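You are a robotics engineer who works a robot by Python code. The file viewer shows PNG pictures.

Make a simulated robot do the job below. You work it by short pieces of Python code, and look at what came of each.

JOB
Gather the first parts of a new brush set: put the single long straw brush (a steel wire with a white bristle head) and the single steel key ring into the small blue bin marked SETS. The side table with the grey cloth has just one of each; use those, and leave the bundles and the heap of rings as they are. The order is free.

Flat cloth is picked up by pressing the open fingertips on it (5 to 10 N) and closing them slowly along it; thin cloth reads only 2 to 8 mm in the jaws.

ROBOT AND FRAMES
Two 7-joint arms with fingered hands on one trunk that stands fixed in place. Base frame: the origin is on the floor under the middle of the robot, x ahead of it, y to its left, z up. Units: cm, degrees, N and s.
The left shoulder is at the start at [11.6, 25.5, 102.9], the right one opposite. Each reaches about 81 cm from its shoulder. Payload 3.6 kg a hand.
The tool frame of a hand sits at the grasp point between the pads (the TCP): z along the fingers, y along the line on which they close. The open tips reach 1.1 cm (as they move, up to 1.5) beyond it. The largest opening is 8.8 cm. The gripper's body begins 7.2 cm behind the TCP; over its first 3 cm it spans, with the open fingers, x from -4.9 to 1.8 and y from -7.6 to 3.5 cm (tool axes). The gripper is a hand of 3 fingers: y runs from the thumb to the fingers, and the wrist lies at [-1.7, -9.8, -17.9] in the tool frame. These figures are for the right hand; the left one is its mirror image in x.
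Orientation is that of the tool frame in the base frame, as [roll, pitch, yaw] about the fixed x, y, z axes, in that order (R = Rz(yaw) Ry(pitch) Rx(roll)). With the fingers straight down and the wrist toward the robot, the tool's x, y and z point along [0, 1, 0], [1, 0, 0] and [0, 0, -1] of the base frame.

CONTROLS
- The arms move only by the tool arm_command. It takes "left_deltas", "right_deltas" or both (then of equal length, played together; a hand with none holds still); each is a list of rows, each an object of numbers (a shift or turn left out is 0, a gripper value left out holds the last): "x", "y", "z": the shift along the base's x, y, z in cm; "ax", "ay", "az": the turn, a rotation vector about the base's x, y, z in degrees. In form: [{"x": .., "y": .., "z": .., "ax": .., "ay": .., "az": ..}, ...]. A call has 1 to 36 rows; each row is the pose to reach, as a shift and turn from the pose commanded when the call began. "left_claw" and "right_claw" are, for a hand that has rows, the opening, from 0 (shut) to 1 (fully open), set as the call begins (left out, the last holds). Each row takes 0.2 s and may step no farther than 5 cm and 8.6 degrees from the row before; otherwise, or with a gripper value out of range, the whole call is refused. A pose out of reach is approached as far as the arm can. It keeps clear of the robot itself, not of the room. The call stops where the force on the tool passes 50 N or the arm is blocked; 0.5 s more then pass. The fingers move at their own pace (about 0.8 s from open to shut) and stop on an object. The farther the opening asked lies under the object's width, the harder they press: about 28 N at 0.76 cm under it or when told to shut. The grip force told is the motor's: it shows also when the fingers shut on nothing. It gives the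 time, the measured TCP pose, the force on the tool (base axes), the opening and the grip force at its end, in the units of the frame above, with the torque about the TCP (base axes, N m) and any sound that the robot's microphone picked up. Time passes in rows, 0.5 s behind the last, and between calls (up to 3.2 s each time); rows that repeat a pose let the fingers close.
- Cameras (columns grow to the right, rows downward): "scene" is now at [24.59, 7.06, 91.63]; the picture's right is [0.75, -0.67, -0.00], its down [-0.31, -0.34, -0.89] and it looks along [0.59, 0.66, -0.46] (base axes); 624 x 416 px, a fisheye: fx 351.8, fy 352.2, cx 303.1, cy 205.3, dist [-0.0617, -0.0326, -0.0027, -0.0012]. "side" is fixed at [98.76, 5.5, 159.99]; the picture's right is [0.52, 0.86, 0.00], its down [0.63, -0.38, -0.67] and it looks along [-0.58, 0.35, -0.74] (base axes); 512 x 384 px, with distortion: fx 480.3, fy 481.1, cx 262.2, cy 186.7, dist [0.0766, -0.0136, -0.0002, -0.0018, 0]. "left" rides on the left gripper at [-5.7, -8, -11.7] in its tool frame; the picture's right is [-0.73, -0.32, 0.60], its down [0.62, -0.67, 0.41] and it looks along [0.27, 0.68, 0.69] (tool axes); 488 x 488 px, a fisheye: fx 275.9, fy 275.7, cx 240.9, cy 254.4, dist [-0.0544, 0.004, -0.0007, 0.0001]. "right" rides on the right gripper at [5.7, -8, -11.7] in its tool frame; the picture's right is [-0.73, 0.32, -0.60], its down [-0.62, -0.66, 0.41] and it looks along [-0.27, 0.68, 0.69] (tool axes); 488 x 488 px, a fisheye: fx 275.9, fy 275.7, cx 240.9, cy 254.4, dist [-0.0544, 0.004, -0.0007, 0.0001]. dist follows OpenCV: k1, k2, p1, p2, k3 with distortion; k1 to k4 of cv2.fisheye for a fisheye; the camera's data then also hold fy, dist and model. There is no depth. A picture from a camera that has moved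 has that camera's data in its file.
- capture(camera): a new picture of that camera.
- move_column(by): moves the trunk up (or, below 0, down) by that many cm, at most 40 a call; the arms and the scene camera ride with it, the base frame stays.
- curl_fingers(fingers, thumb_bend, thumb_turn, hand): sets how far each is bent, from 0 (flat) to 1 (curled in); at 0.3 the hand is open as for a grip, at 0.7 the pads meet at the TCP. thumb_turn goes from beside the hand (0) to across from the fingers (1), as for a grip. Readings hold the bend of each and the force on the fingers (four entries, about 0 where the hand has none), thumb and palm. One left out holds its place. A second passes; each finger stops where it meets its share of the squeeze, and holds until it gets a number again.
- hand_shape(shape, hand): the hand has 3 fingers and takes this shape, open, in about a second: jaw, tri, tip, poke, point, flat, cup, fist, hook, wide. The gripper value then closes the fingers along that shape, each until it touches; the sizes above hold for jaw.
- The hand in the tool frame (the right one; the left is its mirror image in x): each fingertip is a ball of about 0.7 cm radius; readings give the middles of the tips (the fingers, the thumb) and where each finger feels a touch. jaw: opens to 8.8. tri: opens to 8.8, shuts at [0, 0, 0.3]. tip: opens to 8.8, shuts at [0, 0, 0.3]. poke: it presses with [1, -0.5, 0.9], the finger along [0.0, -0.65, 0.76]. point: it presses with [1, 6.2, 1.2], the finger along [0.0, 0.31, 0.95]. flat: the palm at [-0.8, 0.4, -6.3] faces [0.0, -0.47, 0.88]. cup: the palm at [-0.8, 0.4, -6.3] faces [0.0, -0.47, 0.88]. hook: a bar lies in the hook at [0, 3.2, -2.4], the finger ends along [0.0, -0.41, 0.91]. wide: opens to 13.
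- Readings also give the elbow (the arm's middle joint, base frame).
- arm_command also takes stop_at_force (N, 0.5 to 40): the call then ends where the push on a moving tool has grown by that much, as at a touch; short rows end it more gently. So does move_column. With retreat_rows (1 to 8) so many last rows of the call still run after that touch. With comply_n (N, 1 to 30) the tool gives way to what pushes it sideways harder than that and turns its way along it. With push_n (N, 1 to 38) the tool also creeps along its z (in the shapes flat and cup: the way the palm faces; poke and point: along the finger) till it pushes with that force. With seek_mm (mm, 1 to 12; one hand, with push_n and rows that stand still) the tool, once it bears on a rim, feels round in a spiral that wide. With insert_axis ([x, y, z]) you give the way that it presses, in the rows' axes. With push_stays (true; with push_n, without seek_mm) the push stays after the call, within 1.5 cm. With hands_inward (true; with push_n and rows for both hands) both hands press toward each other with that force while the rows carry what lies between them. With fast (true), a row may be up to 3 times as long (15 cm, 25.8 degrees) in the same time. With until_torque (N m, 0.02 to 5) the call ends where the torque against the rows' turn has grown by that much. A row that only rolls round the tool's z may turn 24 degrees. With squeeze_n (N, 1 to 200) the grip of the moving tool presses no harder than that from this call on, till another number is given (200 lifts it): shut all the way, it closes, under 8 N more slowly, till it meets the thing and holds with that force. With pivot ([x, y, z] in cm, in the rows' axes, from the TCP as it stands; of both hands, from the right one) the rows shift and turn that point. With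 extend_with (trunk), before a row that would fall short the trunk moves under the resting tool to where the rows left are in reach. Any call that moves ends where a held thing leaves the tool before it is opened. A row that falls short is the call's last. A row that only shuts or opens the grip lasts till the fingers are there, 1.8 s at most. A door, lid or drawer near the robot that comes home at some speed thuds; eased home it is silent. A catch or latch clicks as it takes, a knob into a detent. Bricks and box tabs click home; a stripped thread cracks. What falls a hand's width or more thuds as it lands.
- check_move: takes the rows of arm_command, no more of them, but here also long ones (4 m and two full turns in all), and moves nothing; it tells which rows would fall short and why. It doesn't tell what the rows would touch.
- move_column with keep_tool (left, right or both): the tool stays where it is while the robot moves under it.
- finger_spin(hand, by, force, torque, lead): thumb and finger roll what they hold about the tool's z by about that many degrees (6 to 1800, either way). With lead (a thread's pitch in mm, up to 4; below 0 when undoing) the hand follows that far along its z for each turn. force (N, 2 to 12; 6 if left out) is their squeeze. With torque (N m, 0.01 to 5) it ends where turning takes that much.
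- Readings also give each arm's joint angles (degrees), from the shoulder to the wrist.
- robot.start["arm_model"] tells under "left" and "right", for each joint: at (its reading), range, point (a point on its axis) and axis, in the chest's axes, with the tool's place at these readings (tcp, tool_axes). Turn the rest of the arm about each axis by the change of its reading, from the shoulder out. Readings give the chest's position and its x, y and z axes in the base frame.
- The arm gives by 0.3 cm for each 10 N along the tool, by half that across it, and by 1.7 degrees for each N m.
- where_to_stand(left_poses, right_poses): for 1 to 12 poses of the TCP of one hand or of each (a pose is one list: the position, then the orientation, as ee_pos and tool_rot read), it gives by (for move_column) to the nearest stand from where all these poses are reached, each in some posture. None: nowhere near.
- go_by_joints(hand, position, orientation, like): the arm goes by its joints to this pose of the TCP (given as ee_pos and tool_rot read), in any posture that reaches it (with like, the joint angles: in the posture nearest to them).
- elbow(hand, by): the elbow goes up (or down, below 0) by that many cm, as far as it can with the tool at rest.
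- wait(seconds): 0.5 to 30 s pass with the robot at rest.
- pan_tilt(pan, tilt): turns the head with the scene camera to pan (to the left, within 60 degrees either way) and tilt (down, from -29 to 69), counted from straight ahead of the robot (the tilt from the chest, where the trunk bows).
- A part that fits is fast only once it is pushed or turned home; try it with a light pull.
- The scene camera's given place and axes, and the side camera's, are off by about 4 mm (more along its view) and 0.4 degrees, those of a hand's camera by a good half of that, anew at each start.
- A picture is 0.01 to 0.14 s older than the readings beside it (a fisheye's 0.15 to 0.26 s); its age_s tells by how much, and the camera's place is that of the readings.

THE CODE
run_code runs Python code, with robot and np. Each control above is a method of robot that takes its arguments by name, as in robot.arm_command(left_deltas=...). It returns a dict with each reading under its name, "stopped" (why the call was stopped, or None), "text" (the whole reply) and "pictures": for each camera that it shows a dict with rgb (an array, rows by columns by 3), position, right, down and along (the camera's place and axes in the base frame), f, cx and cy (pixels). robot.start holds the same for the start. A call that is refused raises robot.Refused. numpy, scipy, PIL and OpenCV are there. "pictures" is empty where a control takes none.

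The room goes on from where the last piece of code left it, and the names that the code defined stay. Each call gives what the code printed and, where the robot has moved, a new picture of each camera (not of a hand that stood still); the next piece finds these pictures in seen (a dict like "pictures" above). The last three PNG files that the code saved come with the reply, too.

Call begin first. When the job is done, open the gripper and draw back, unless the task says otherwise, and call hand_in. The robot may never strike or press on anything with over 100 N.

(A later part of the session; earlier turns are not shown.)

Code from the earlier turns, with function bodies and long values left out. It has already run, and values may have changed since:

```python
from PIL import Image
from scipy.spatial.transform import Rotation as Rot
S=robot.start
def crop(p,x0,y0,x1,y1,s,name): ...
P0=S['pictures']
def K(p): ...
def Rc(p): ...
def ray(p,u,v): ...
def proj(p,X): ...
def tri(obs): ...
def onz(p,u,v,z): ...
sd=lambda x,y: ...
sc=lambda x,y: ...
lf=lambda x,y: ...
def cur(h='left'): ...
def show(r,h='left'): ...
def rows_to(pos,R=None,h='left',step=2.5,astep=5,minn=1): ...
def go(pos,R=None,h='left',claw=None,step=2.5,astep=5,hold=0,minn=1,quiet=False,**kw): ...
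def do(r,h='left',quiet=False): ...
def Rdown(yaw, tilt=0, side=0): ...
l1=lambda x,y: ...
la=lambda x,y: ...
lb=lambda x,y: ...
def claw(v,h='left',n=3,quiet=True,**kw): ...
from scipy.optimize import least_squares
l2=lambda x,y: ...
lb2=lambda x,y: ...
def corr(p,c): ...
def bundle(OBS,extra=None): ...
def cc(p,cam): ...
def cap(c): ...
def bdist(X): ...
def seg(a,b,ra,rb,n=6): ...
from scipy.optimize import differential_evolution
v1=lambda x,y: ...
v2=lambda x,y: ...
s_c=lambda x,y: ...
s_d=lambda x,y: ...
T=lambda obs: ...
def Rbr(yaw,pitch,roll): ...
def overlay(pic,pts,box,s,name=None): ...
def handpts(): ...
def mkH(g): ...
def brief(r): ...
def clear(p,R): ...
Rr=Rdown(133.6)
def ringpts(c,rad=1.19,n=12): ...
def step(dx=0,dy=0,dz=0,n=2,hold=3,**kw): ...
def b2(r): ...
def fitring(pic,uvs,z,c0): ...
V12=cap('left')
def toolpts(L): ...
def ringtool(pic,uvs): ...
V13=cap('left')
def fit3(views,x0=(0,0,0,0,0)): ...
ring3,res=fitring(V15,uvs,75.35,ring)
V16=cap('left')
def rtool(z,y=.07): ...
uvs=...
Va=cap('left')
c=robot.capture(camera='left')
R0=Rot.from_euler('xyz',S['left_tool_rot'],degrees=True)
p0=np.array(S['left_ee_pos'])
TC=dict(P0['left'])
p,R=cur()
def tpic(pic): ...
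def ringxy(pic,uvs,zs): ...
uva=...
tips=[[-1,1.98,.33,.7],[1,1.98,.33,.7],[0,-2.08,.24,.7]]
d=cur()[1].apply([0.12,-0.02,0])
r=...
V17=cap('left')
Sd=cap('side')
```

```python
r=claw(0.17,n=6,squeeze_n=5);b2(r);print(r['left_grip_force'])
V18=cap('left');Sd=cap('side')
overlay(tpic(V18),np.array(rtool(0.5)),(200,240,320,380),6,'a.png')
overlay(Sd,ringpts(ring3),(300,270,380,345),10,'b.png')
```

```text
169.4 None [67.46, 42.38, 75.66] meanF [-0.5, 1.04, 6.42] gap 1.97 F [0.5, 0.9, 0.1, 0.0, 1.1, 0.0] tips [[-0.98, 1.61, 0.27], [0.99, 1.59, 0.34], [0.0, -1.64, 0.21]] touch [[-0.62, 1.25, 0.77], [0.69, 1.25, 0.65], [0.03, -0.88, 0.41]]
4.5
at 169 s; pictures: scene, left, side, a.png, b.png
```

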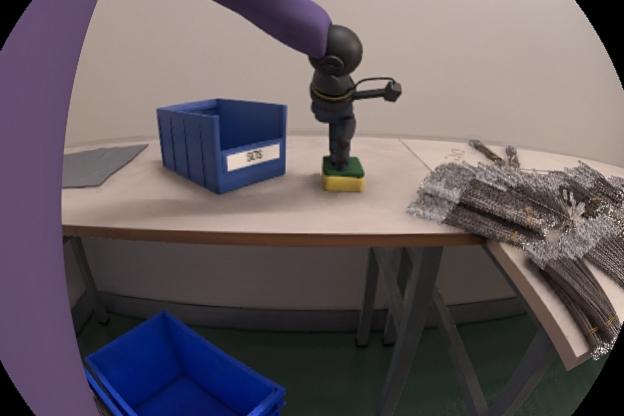

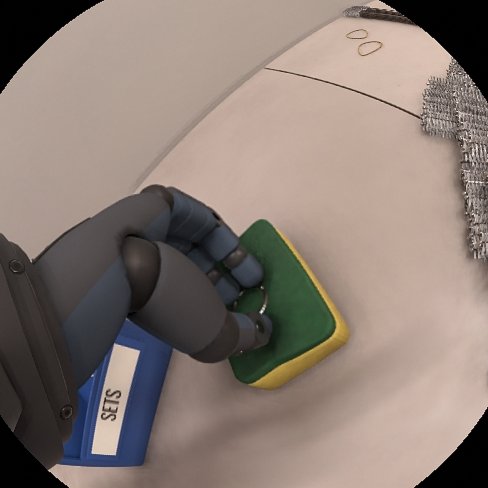

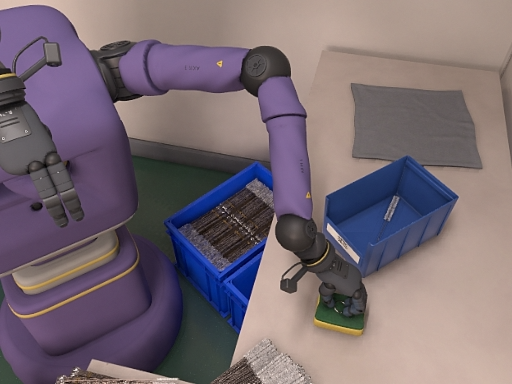

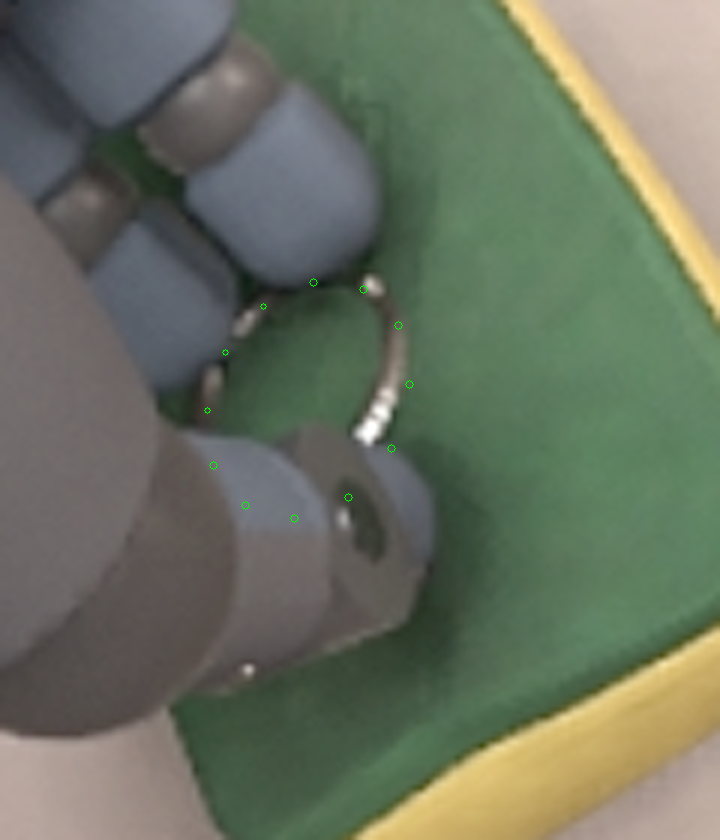

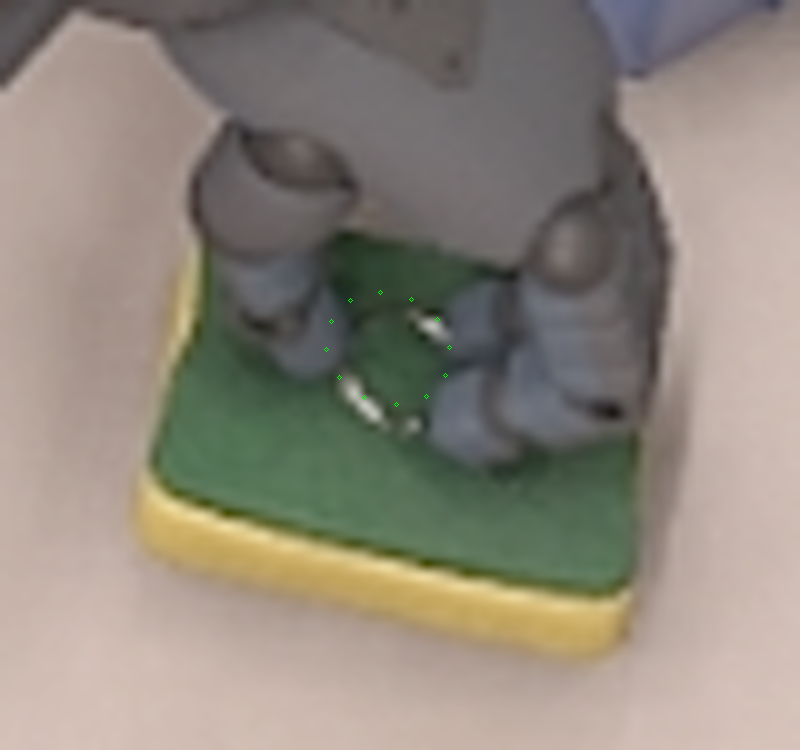

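```python
for i in range(2):
    r=step(dz=-0.22,n=2);b2(r)
V19=cap('left');Sd=cap('side')
overlay(tpic(V19),np.array(rtool(0.5)),(200,240,320,380),6,'a.png')
```

```text
170.5 None [67.36, 42.53, 75.58] meanF [-0.42, 0.98, 7.76] gap 1.97 F [0.6, 1.1, 0.1, 0.0, 1.1, 0.1] tips [[-0.98, 1.61, 0.27], [0.99, 1.59, 0.34], [0.0, -1.64, 0.21]] touch [[-0.57, 1.25, 0.74], [0.67, 1.38, 0.7], [0.06, -0.95, 0.43]]
171.6 None [67.49, 42.46, 75.44] meanF [-1.23, 1.02, 8.93] gap 1.94 F [0.1, 0.3, 0.1, 0.1, 0.1, 0.0] tips [[-0.98, 1.61, 0.27], [0.99, 1.59, 0.34], [-0.05, -1.48, 0.16]] touch [None, [0.7, 1.0, 0.5], None]
at 172 s; pictures: scene, left, side, a.png
```

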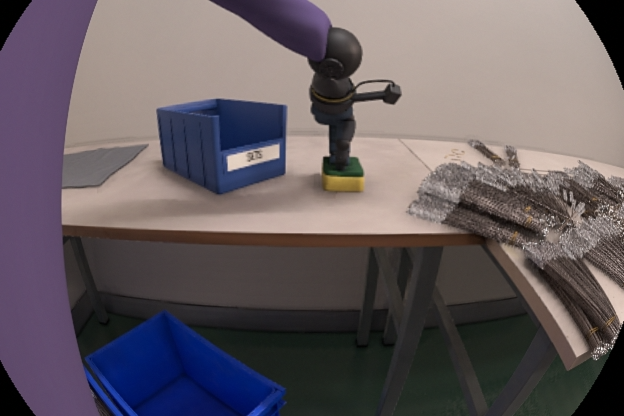

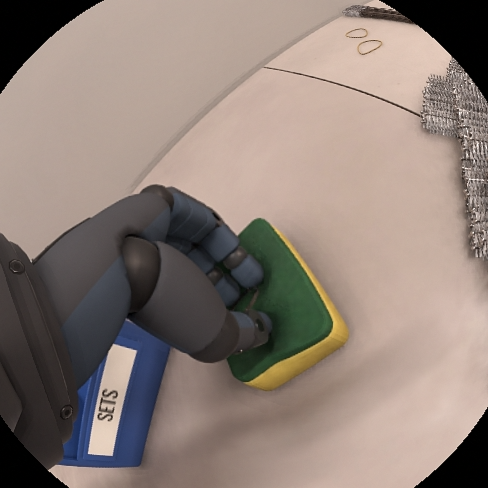

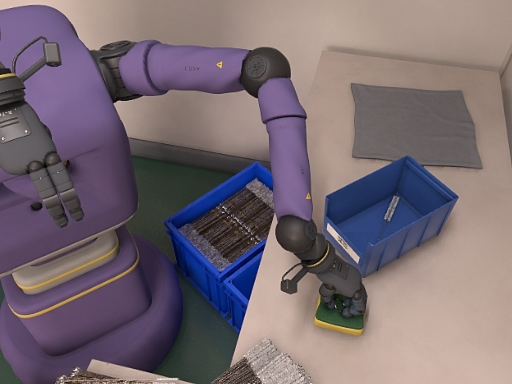

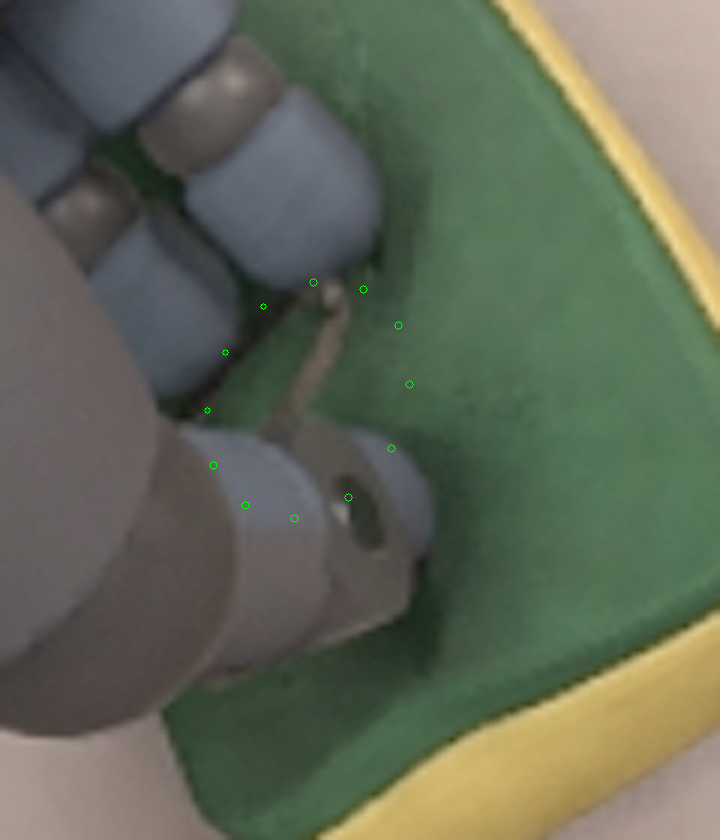

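```python
overlay(tpic(V19),np.zeros((0,4)),(215,265,285,335),13,'a.png')
overlay(Sd,np.zeros((0,4)),(320,285,365,325),22,'b.png')
Sc=cap('scene');overlay(Sc,np.zeros((0,4)),(315,140,370,195),16,'c.png')
```

```text
at 172 s; pictures: a.png, b.png, c.png
```

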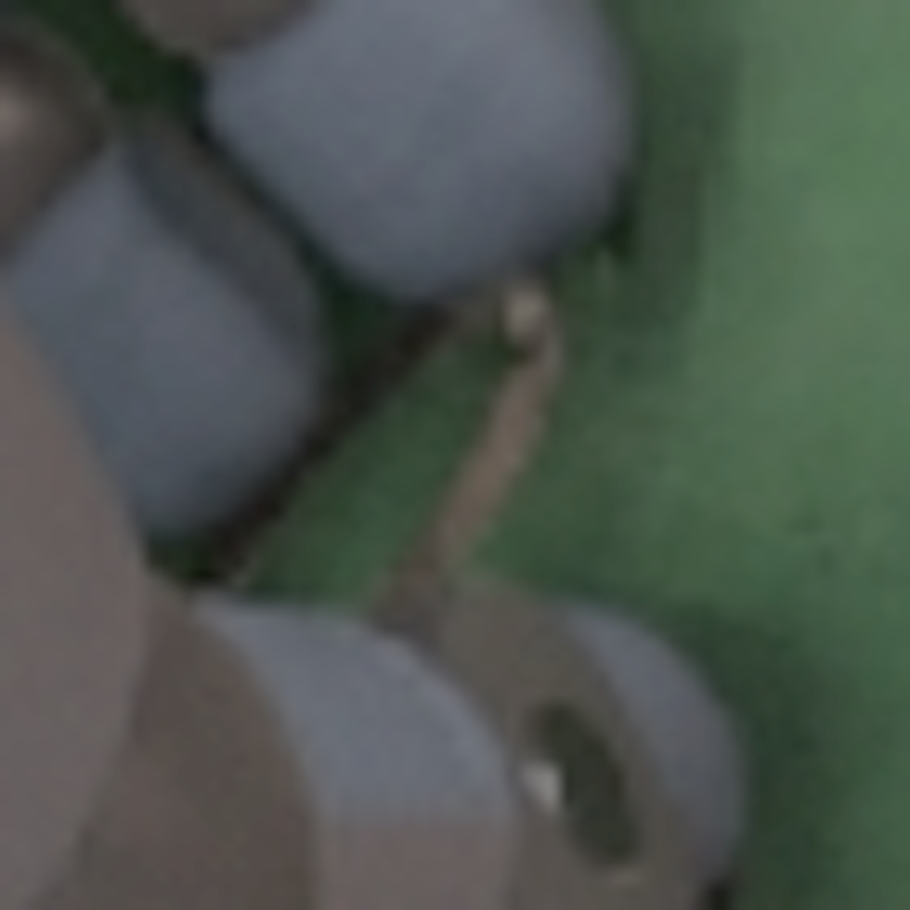

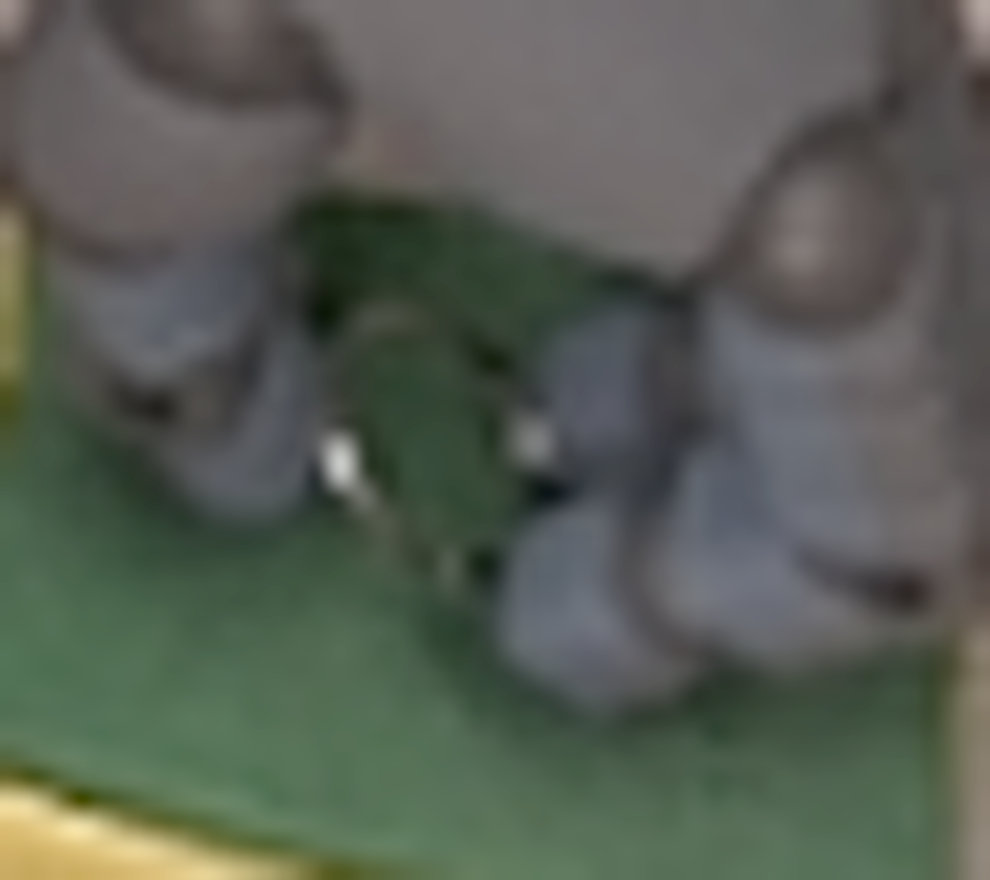

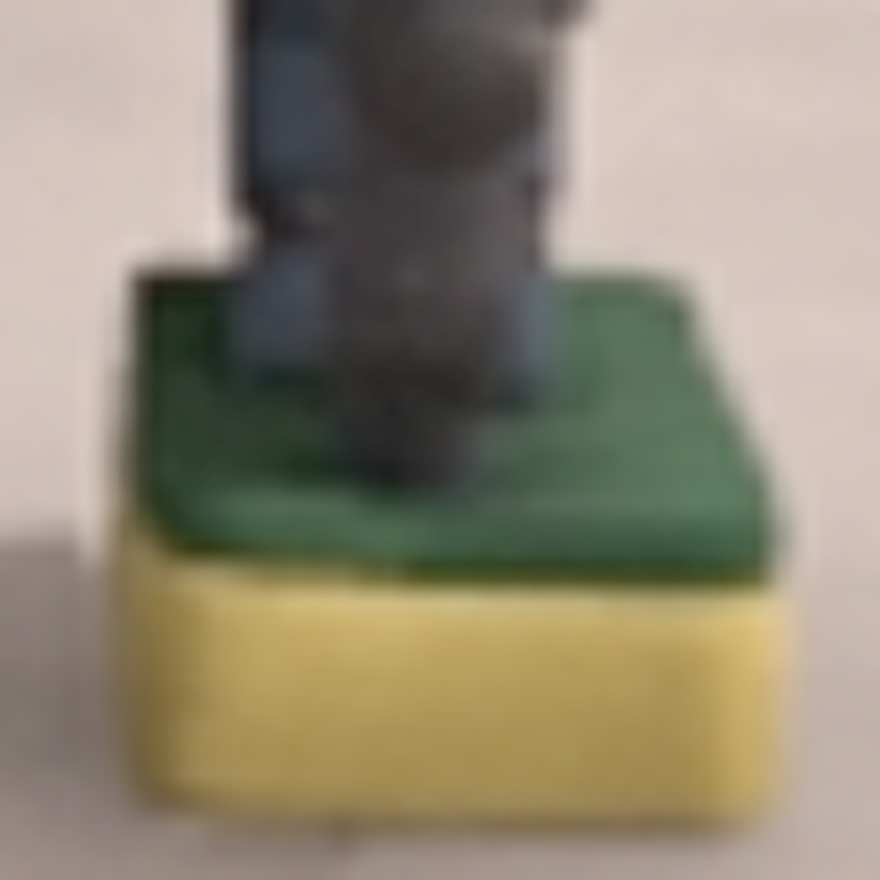

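```python
def fit3(views,x0=(0,0,0,0,0),off=(0,0,0)):
    p,R=cur();a=np.linspace(0,2*np.pi,720)
    def circ(x):
        return Rot.from_euler('xy',x[3:5],degrees=True).apply(np.c_[1.2*np.cos(a),1.2*np.sin(a),0*a])+x[:3]
    def f(x):
        C=circ(x);res=[]
        for pic,uvs,w in views:
            uv=proj(cc(tpic(pic),'left'),C) if pic['cam']=='left' else proj(cc(pic,pic['cam']),R.apply(C)+p)
            res+=[w*np.linalg.norm(uv-np.array(q),axis=1).min() for q in uvs]
        return res
    s=least_squares(f,x0,x_scale=[1,1,1,30,30]);C=circ(s.x)
    print('ring centre (tool)',s.x[:3].round(2),'tilt',s.x[3:].round(0),'rms',np.sqrt(np.mean(np.square(s.fun))).round(2),'near',C[540].round(2),'far',C[180].round(2));return s.x,C
uvL=[(215+x/13-.5,265+y/13-.5) for x,y in [(225,565),(320,435),(430,325),(520,305),(530,385),(480,485),(420,575)]]
uvS=[(320+x/22-.5,285+y/22-.5) for x,y in [(338,463),(330,385),(395,315),(490,358),(530,443),(450,575),(385,530)]]
for t0 in (20,40): x,C=fit3([(V19,uvL,1),(Sd,uvS,1)],(0,0,0,t0,0))
```

```text
ring centre (tool) [ 0.19  0.12 -0.08] tilt [32. -8.] rms 0.2 near [ 0.28 -0.9  -0.7 ] far [0.1  1.14 0.55]
ring centre (tool) [ 0.19  0.13 -0.07] tilt [32. -8.] rms 0.2 near [ 0.28 -0.89 -0.69] far [0.1  1.15 0.55]
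at 172 s; pictures: none, as the robot has not moved
```

```python
def vw(pic): return overlay(tpic(pic),np.zeros((0,4)),(205,250,295,350),5)
ims=[]
r=claw(0.0,n=4,squeeze_n=6);b2(r);ims.append(vw(cap('left')))
for i in range(2):
    r=step(dz=0.25,n=2);b2(r);ims.append(vw(cap('left')))
Image.fromarray(np.hstack(ims)).save('a.png')
Sd=cap('side');overlay(Sd,np.zeros((0,4)),(305,275,375,340),12,'b.png')
```

```text
173.0 None [67.48, 42.45, 75.43] meanF [-0.55, 0.54, 8.55] gap 1.84 F [0.1, 0.2, 0.0, 0.0, 0.0, 0.0] tips [[-0.98, 1.51, 0.19], [1.0, 1.53, 0.14], [-0.03, -1.39, 0.21]] touch None
174.5 None [67.43, 42.6, 75.7] meanF [0.62, 1.41, 7.34] gap 0.9 F [0.0, 0.1, 0.1, 0.1, 0.0, 0.0] tips [[-0.97, 1.04, 0.37], [0.99, 1.02, 0.31], [0.02, -1.92, 0.28]] touch None
175.8 None [67.33, 42.52, 75.68] meanF [0.4, 0.84, 4.56] gap 0.0 F [0.6, 0.7, 0.0, 0.0, 1.3, 0.0] tips [[-0.95, 0.14, 0.34], [1.05, 0.18, 0.35], [-0.03, -1.12, 0.21]] touch [[-0.89, -0.44, 0.29], [0.88, -0.52, 0.32], [0.02, -0.64, 0.69]]
at 176 s; pictures: scene, left, side, a.png, b.png
```

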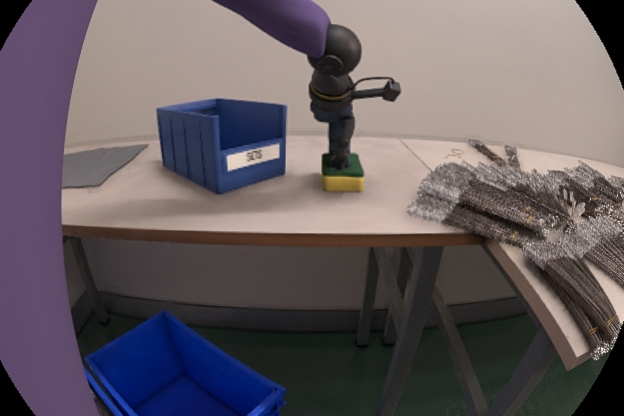

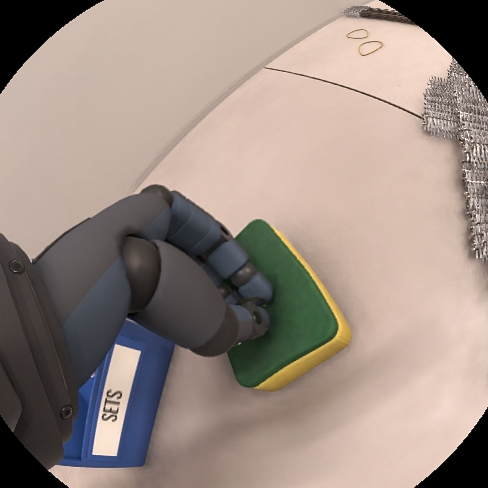

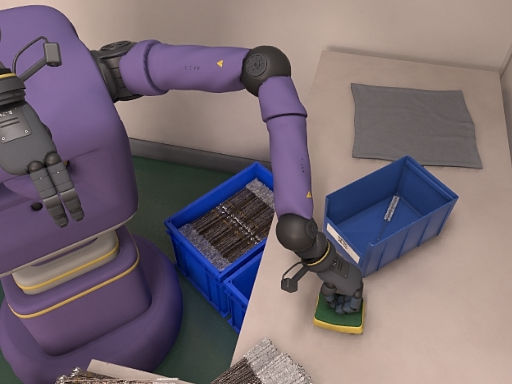

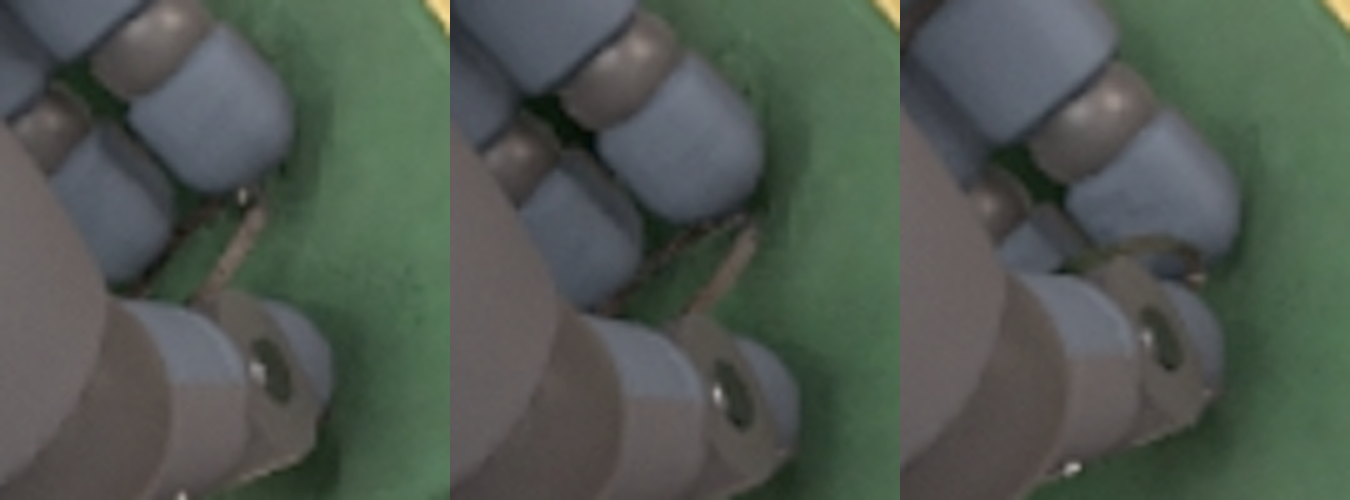

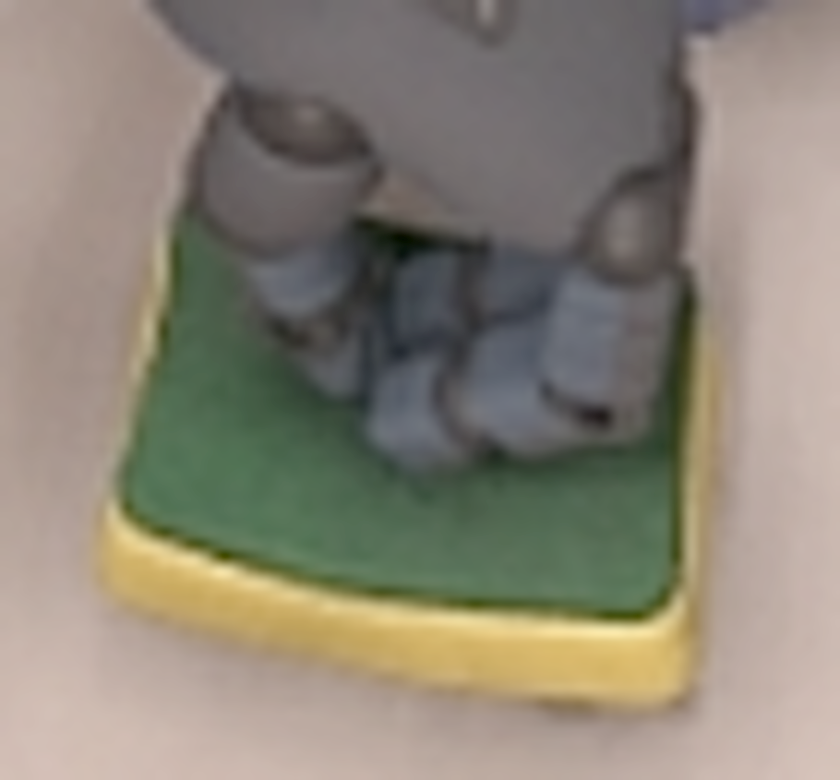

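```python
ims=[]
r=step(dz=0.5,n=5,hold=2);b2(r);ims.append(vw(cap('left')))
r=step(dz=0.6,n=5,hold=2);b2(r);ims.append(vw(cap('left')))
r=step(dz=1.5,n=6,hold=2);b2(r);ims.append(vw(cap('left')))
Image.fromarray(np.hstack(ims)).save('a.png')
Sd=cap('side');overlay(Sd,np.zeros((0,4)),(305,275,375,340),12,'b.png')
Sc=cap('scene');overlay(Sc,np.zeros((0,4)),(305,125,380,200),12,'c.png')
```

```text
177.3 None [67.47, 42.45, 75.84] meanF [0.85, 1.22, 2.89] gap 0.0 F [0.7, 0.0, 0.0, 0.0, 3.7, 0.0] tips [[-1.0, 0.0, 0.39], [1.0, -0.01, 0.32], [-0.08, -0.81, 0.05]] touch [[-1.08, -0.68, 0.23], None, [0.17, -0.58, 0.38]]
178.8 None [67.46, 42.51, 76.5] meanF [-0.28, 0.01, 0.42] gap 0.0 F [0.7, 0.1, 0.0, 0.0, 0.0, 0.1] tips [[-1.08, 0.01, 0.17], [1.0, -0.02, 0.17], [-0.08, -0.81, 0.05]] touch [[-1.14, -0.71, 0.26], None, None]
180.5 None [67.36, 42.49, 78.05] meanF [0.19, 0.0, -0.01] gap 0.0 F [0.5, 0.0, 0.0, 0.1, 0.0, 0.1] tips [[-1.08, 0.01, 0.17], [1.0, -0.02, 0.17], [-0.08, -0.81, 0.05]] touch [[-1.13, -0.64, 0.2], None, None]
at 181 s; pictures: scene, left, side, a.png, b.png, c.png
```

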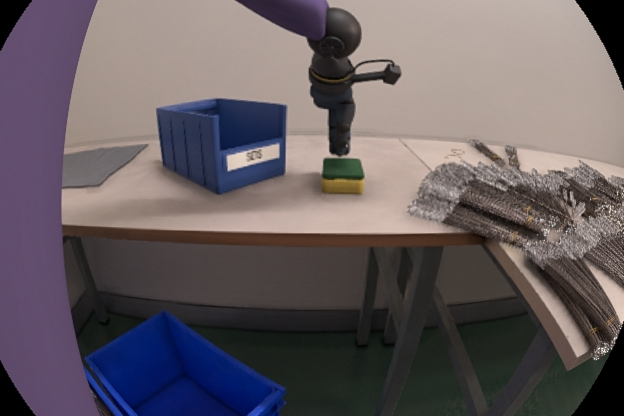

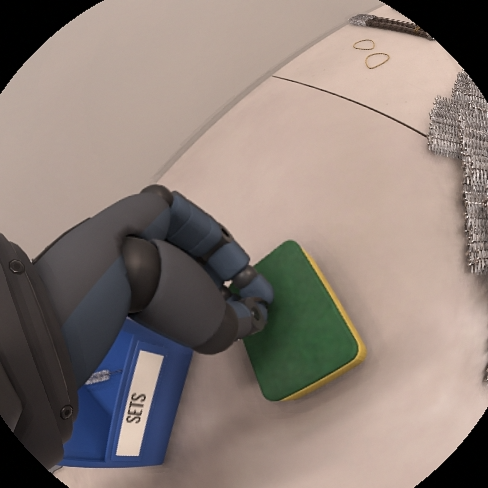

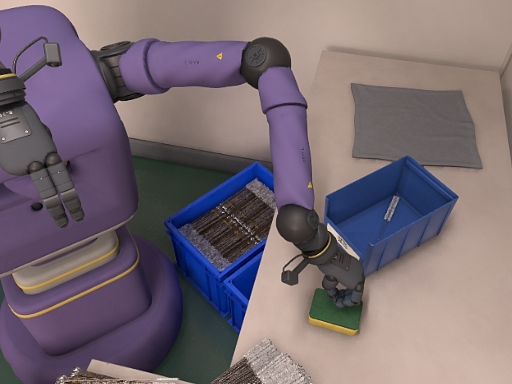

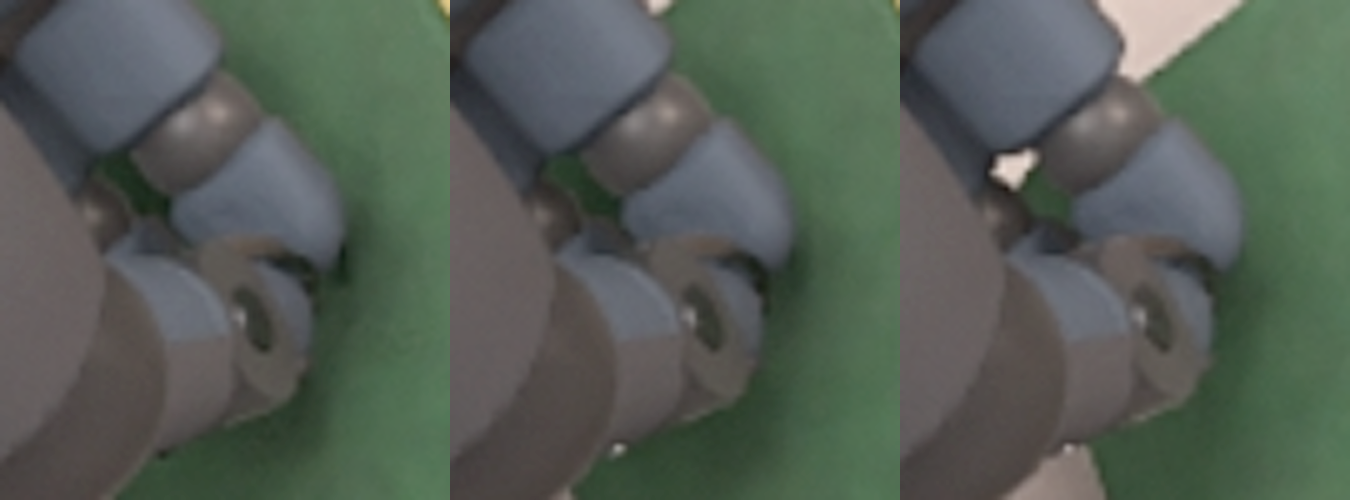

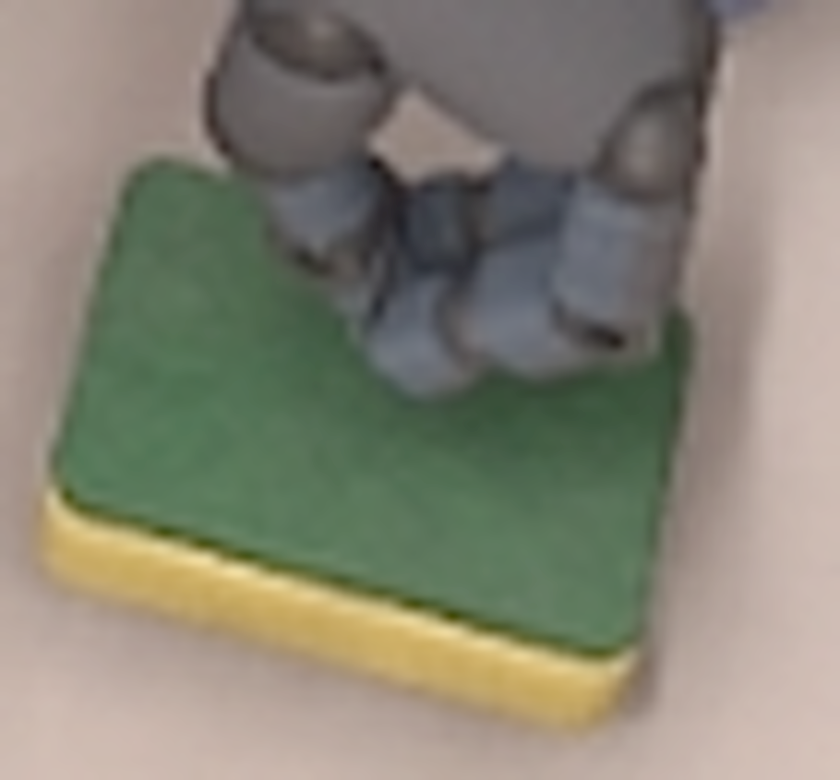

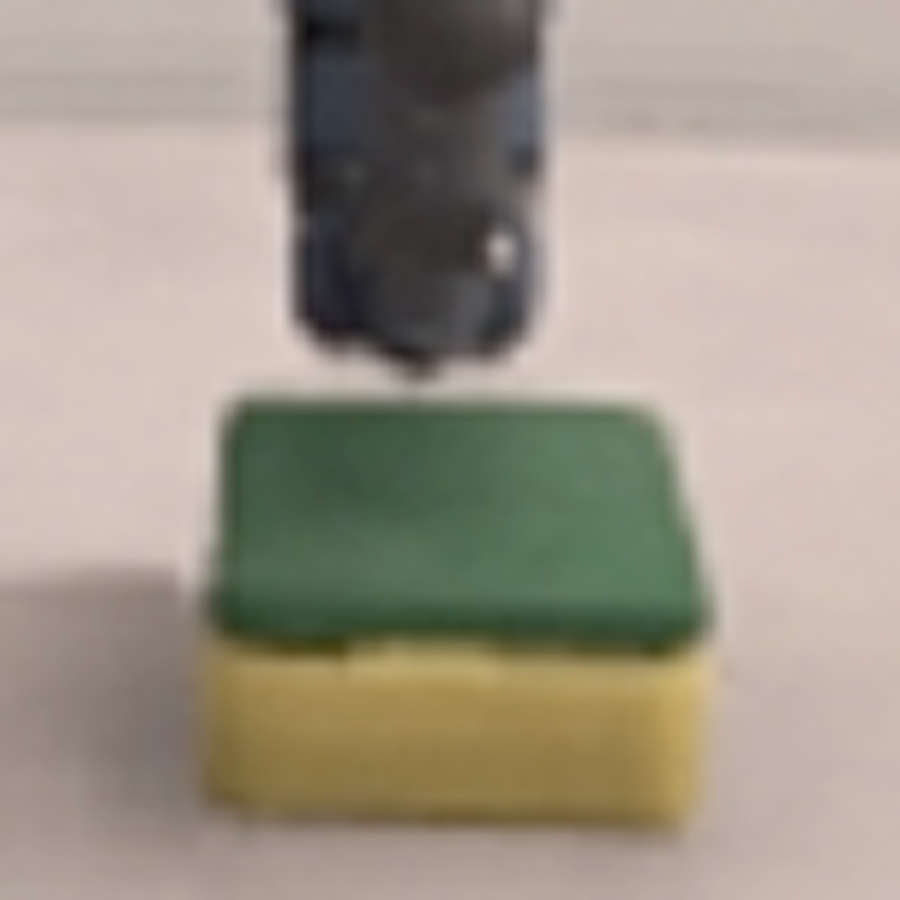

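```python
H=mkH(2.0)
a_=np.array([50.5,72.7]);b_=np.array([62.6,53.0]);n_=np.array([-(b_-a_)[1],(b_-a_)[0]]);n_/=np.linalg.norm(n_)
def hc(p,R): return (bdist(R.apply(H[:,:3])+p)[0]-H[:,3]).min()
def f(v):
    p=np.array([v[0],v[1],73.9]);R=Rbr(v[2],0,v[3])
    tips=R.apply([[-1,2,.3],[1,2,.3],[0,-2,.3]])+p
    dw=np.abs((tips[:,:2]-a_)@n_).min()
    return -min(hc(p,R),dw-.7,1.8)+.002*abs(v[2]-133)+.005*abs(v[3])
o=differential_evolution(f,[(53,58),(55,62),(90,175),(-10,20)],seed=1,maxiter=40,popsize=12,polish=False)
v=o.x;print(v.round(1),o.fun,hc(np.r_[v[:2],73.9],Rbr(v[2],0,v[3])),(v[:2]-a_)@n_)
Rf=Rbr(v[2],0,v[3]);Wr=[([67,42.5,82.5],Rr),([57,46,83],Rf),([v[0],v[1],83],Rf),([v[0],v[1],73.9],Rf)]
p,R=cur()
for q,Q_ in Wr:
    print(q,round(min(hc(p+(np.array(q)-p)*t,Rot.from_rotvec((Q_*R.inv()).as_rotvec()*t)*R) for t in np.linspace(0,1,15)),2),robot.check_move(left_deltas=rows_to(q,Q_))['text'].split('\n')[0]);p,R=np.array(q),Q_
```

```text
[ 57.3  62.  135.6  11.4] -1.011187487235187 1.0733655220046252 0.18411441899294978
[67, 42.5, 82.5] 4.72 every row is in reach
[57, 46, 83] 1.64 every row is in reach
[np.float64(57.28882651211701), np.float64(61.998901331014345), 83] 0.62 every row is in reach
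[np.float64(57.28882651211701), np.float64(61.998901331014345), 73.9] 1.07 every row is in reach
at 181 s; pictures: scene, side
```

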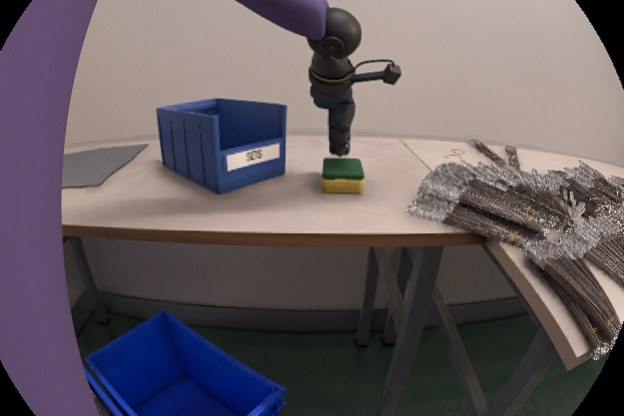

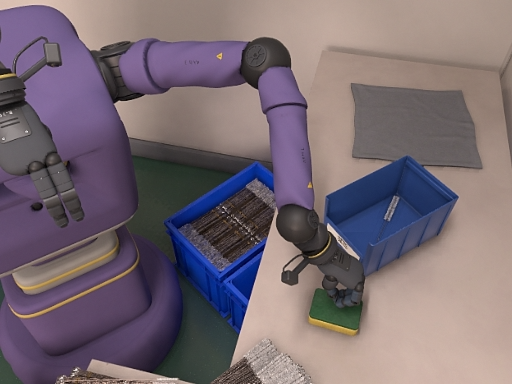

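```python
def f(v):
    p=np.array([v[0],v[1],74.4]);R=Rbr(v[2],0,v[3])
    dw=abs((p[:2]-a_)@n_)
    return -min(hc(p,R),1.8)+2*max(0,3.0-dw)+.002*abs(v[2]-133)+.005*abs(v[3])
o=differential_evolution(f,[(53,57),(55,61),(85,175),(-10,20)],seed=1,maxiter=60,popsize=14,polish=False)
v=o.x;print(v.round(1),o.fun,hc(np.r_[v[:2],74.4],Rbr(v[2],0,v[3])),(v[:2]-a_)@n_)
Rf=Rbr(v[2],0,v[3]);Wr=[([67,42.5,82.5],Rr),([56,46,83],Rf),([55.8,55,83],Rf),([v[0],v[1],81],Rf),([v[0],v[1],74.4],Rf)]
p,R=cur()
for q,Q_ in Wr:
    print(np.round(q,1),round(min(hc(p+(np.array(q)-p)*t,Rot.from_rotvec((Q_*R.inv()).as_rotvec()*t)*R) for t in np.linspace(0,1,15)),2),robot.check_move(left_deltas=rows_to(q,Q_))['text'].split('\n')[0]);p,R=np.array(q),Q_
```

```text
[ 55.7  56.9 108.8  19.8] -1.6523591296610503 1.805574299095039 -3.8758405910689664
[67.  42.5 82.5] 4.72 every row is in reach
[56 46 83] 2.58 every row is in reach
[55.8 55.  83. ] 0.75 every row is in reach
[55.7 56.9 81. ] 1.75 every row is in reach
[55.7 56.9 74.4] 1.81 every row is in reach
at 181 s; pictures: scene, side
```

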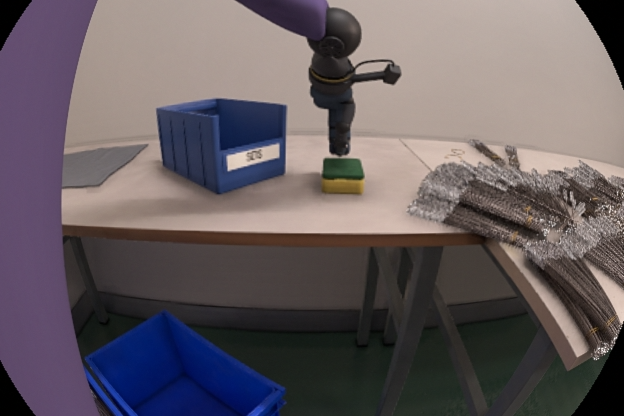

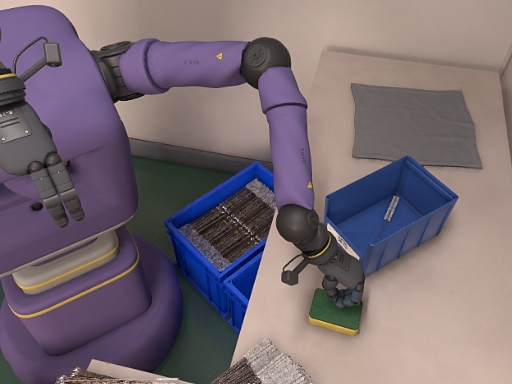

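```python
ims=[]
for q,Q_ in [([66.5,42.5,82.0],Rr),([56,46,82.5],Rbr(112,0,3)),([55.8,57,82.5],Rbr(110,0,5))]:
    r=go(q,Q_,step=0.8,astep=1.8,quiet=True);b2(r);ims.append(vw(cap('left')))
    if r['stopped']: break
Image.fromarray(np.hstack(ims)).save('a.png')
```

```text
182.1 None [66.42, 42.51, 81.95] meanF None gap 0.0 F [0.6, 0.0, 0.1, 0.0, 0.0, 0.1] tips [[-1.08, 0.01, 0.17], [1.0, -0.02, 0.17], [-0.08, -0.81, 0.05]] touch [[-1.14, -0.63, 0.19], None, None]
185.3 None [55.96, 46.03, 82.58] meanF None gap 0.0 F [0.6, 0.1, 0.0, 0.1, 0.1, 0.0] tips [[-1.08, 0.01, 0.17], [1.0, -0.02, 0.17], [-0.08, -0.81, 0.05]] touch [[-1.09, -0.72, 0.23], None, None]
188.7 None [56.13, 57.17, 82.41] meanF None gap 0.0 F [0.6, 0.0, 0.0, 0.1, 0.0, 0.0] tips [[-1.08, 0.01, 0.17], [1.0, -0.02, 0.17], [-0.08, -0.81, 0.05]] touch [[-1.08, -0.77, 0.09], None, None]
at 189 s; pictures: scene, left, side, a.png
```

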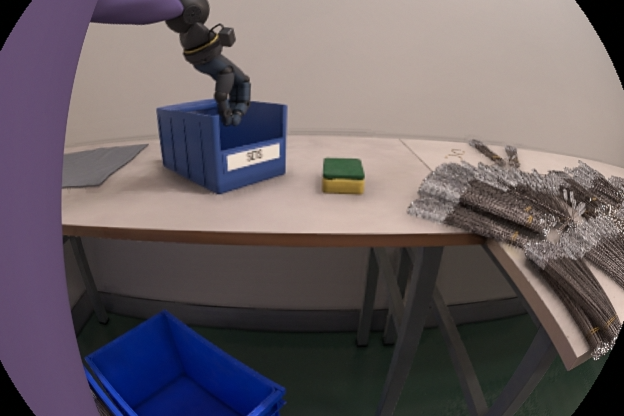

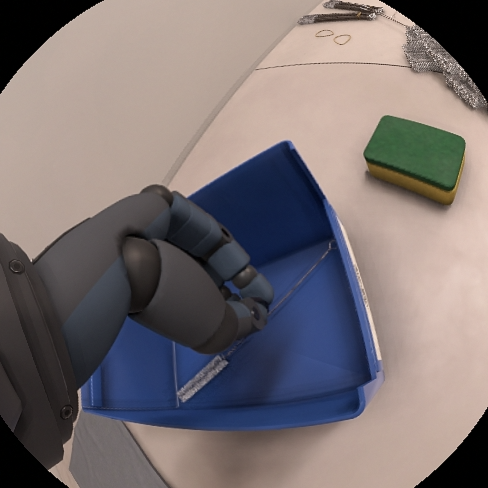

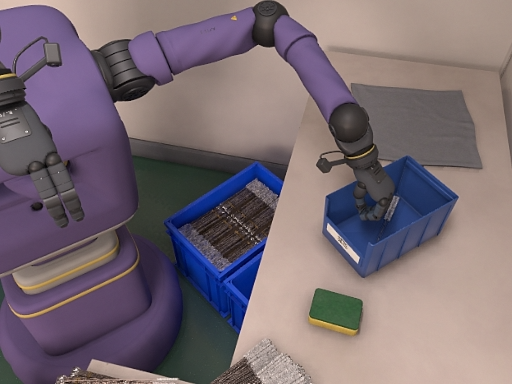

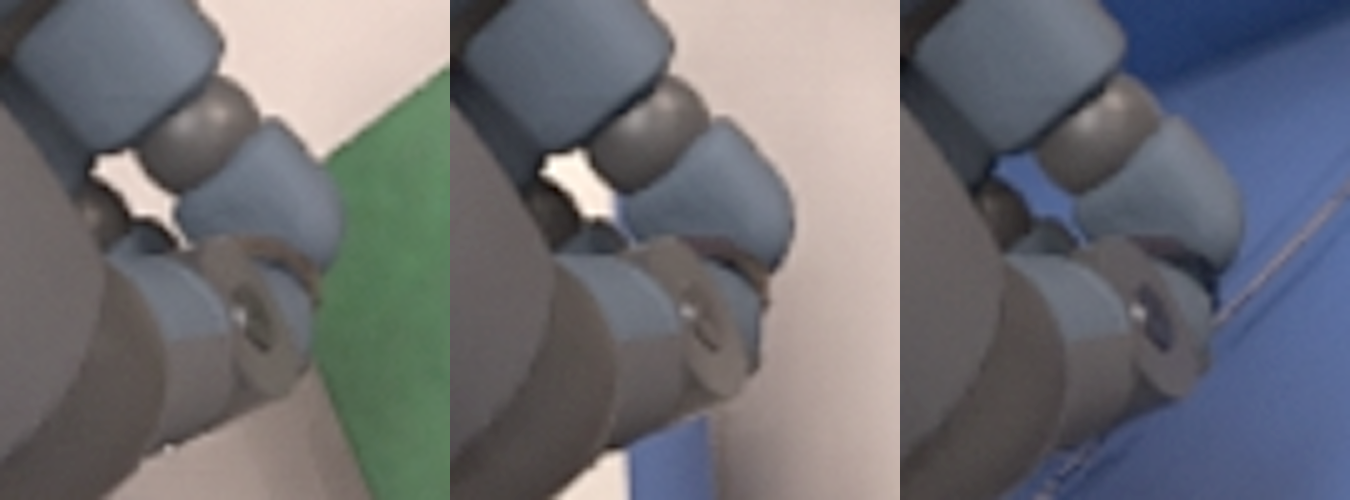

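```python
Rf=Rbr(109,0,19)
r=go([55.6,57,79],Rf,step=0.6,astep=2,stop_at_force=3,quiet=True);b2(r)
if not r['stopped']:
    r=go([55.6,57,74.3],Rf,step=0.35,astep=2,hold=2,stop_at_force=2.5,quiet=True);b2(r)
print(hc(*cur()))
Va=cap('left')
r=claw(0.3,n=6,quiet=False)
Vb=cap('left')
Image.fromarray(np.hstack([overlay(tpic(v),np.zeros((0,4)),(200,240,330,380),5) for v in (Va,Vb)])).save('a.png')
Sd=cap('side');crop(Sd,310,130,470,290,5,'b.png')
```

```text
190.8 None [55.34, 56.66, 79.03] meanF None gap 0.0 F [0.6, 0.0, 0.0, 0.0, 0.0, 0.0] tips [[-1.08, 0.01, 0.17], [1.0, -0.02, 0.17], [-0.08, -0.81, 0.05]] touch [[-1.18, -0.74, 0.12], None, None]
194.1 None [55.63, 57.1, 74.34] meanF [-0.26, -0.2, -0.07] gap 0.0 F [0.5, 0.0, 0.0, 0.0, 0.1, 0.0] tips [[-1.08, 0.01, 0.17], [1.0, -0.02, 0.17], [-0.08, -0.81, 0.05]] touch [[-1.13, -0.66, 0.14], None, None]
1.5775980639972964
stopped None t 196.5
  ee_pos [55.62, 57.11, 74.34]
  tool_rot [-160.8, 0.3, 109.0]
  contact_force [0.2, -0.3, 0.5]
  moment [0.0, 0.0, 0.0]
  finger_gap 2.45
  grip_force 0.1
  bend [0.58, 0.6, 1.0]
  finger forces [0.0, 0.0, 0.0, 0.0, 0.0, 0.0]
  fingertips [[-0.92, 2.03, 0.36], [0.97, 2.0, 0.32], [-0.08, -2.12, 0.25]]
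  joint angles [-45.4, 115.2, 28.1, 73.6, 107.8, -44.3, 18.7]
  elbow [25.8, 53.26, 107.39]
  * left_mean force [0.06, 0.01, 0.25]
  * right_mean force [-0.07, 0.03, 0.05]
  * left joints allow a turn about the tool's z of [40.0, -90.0]
at 197 s; pictures: scene, left, side, a.png, b.png
```

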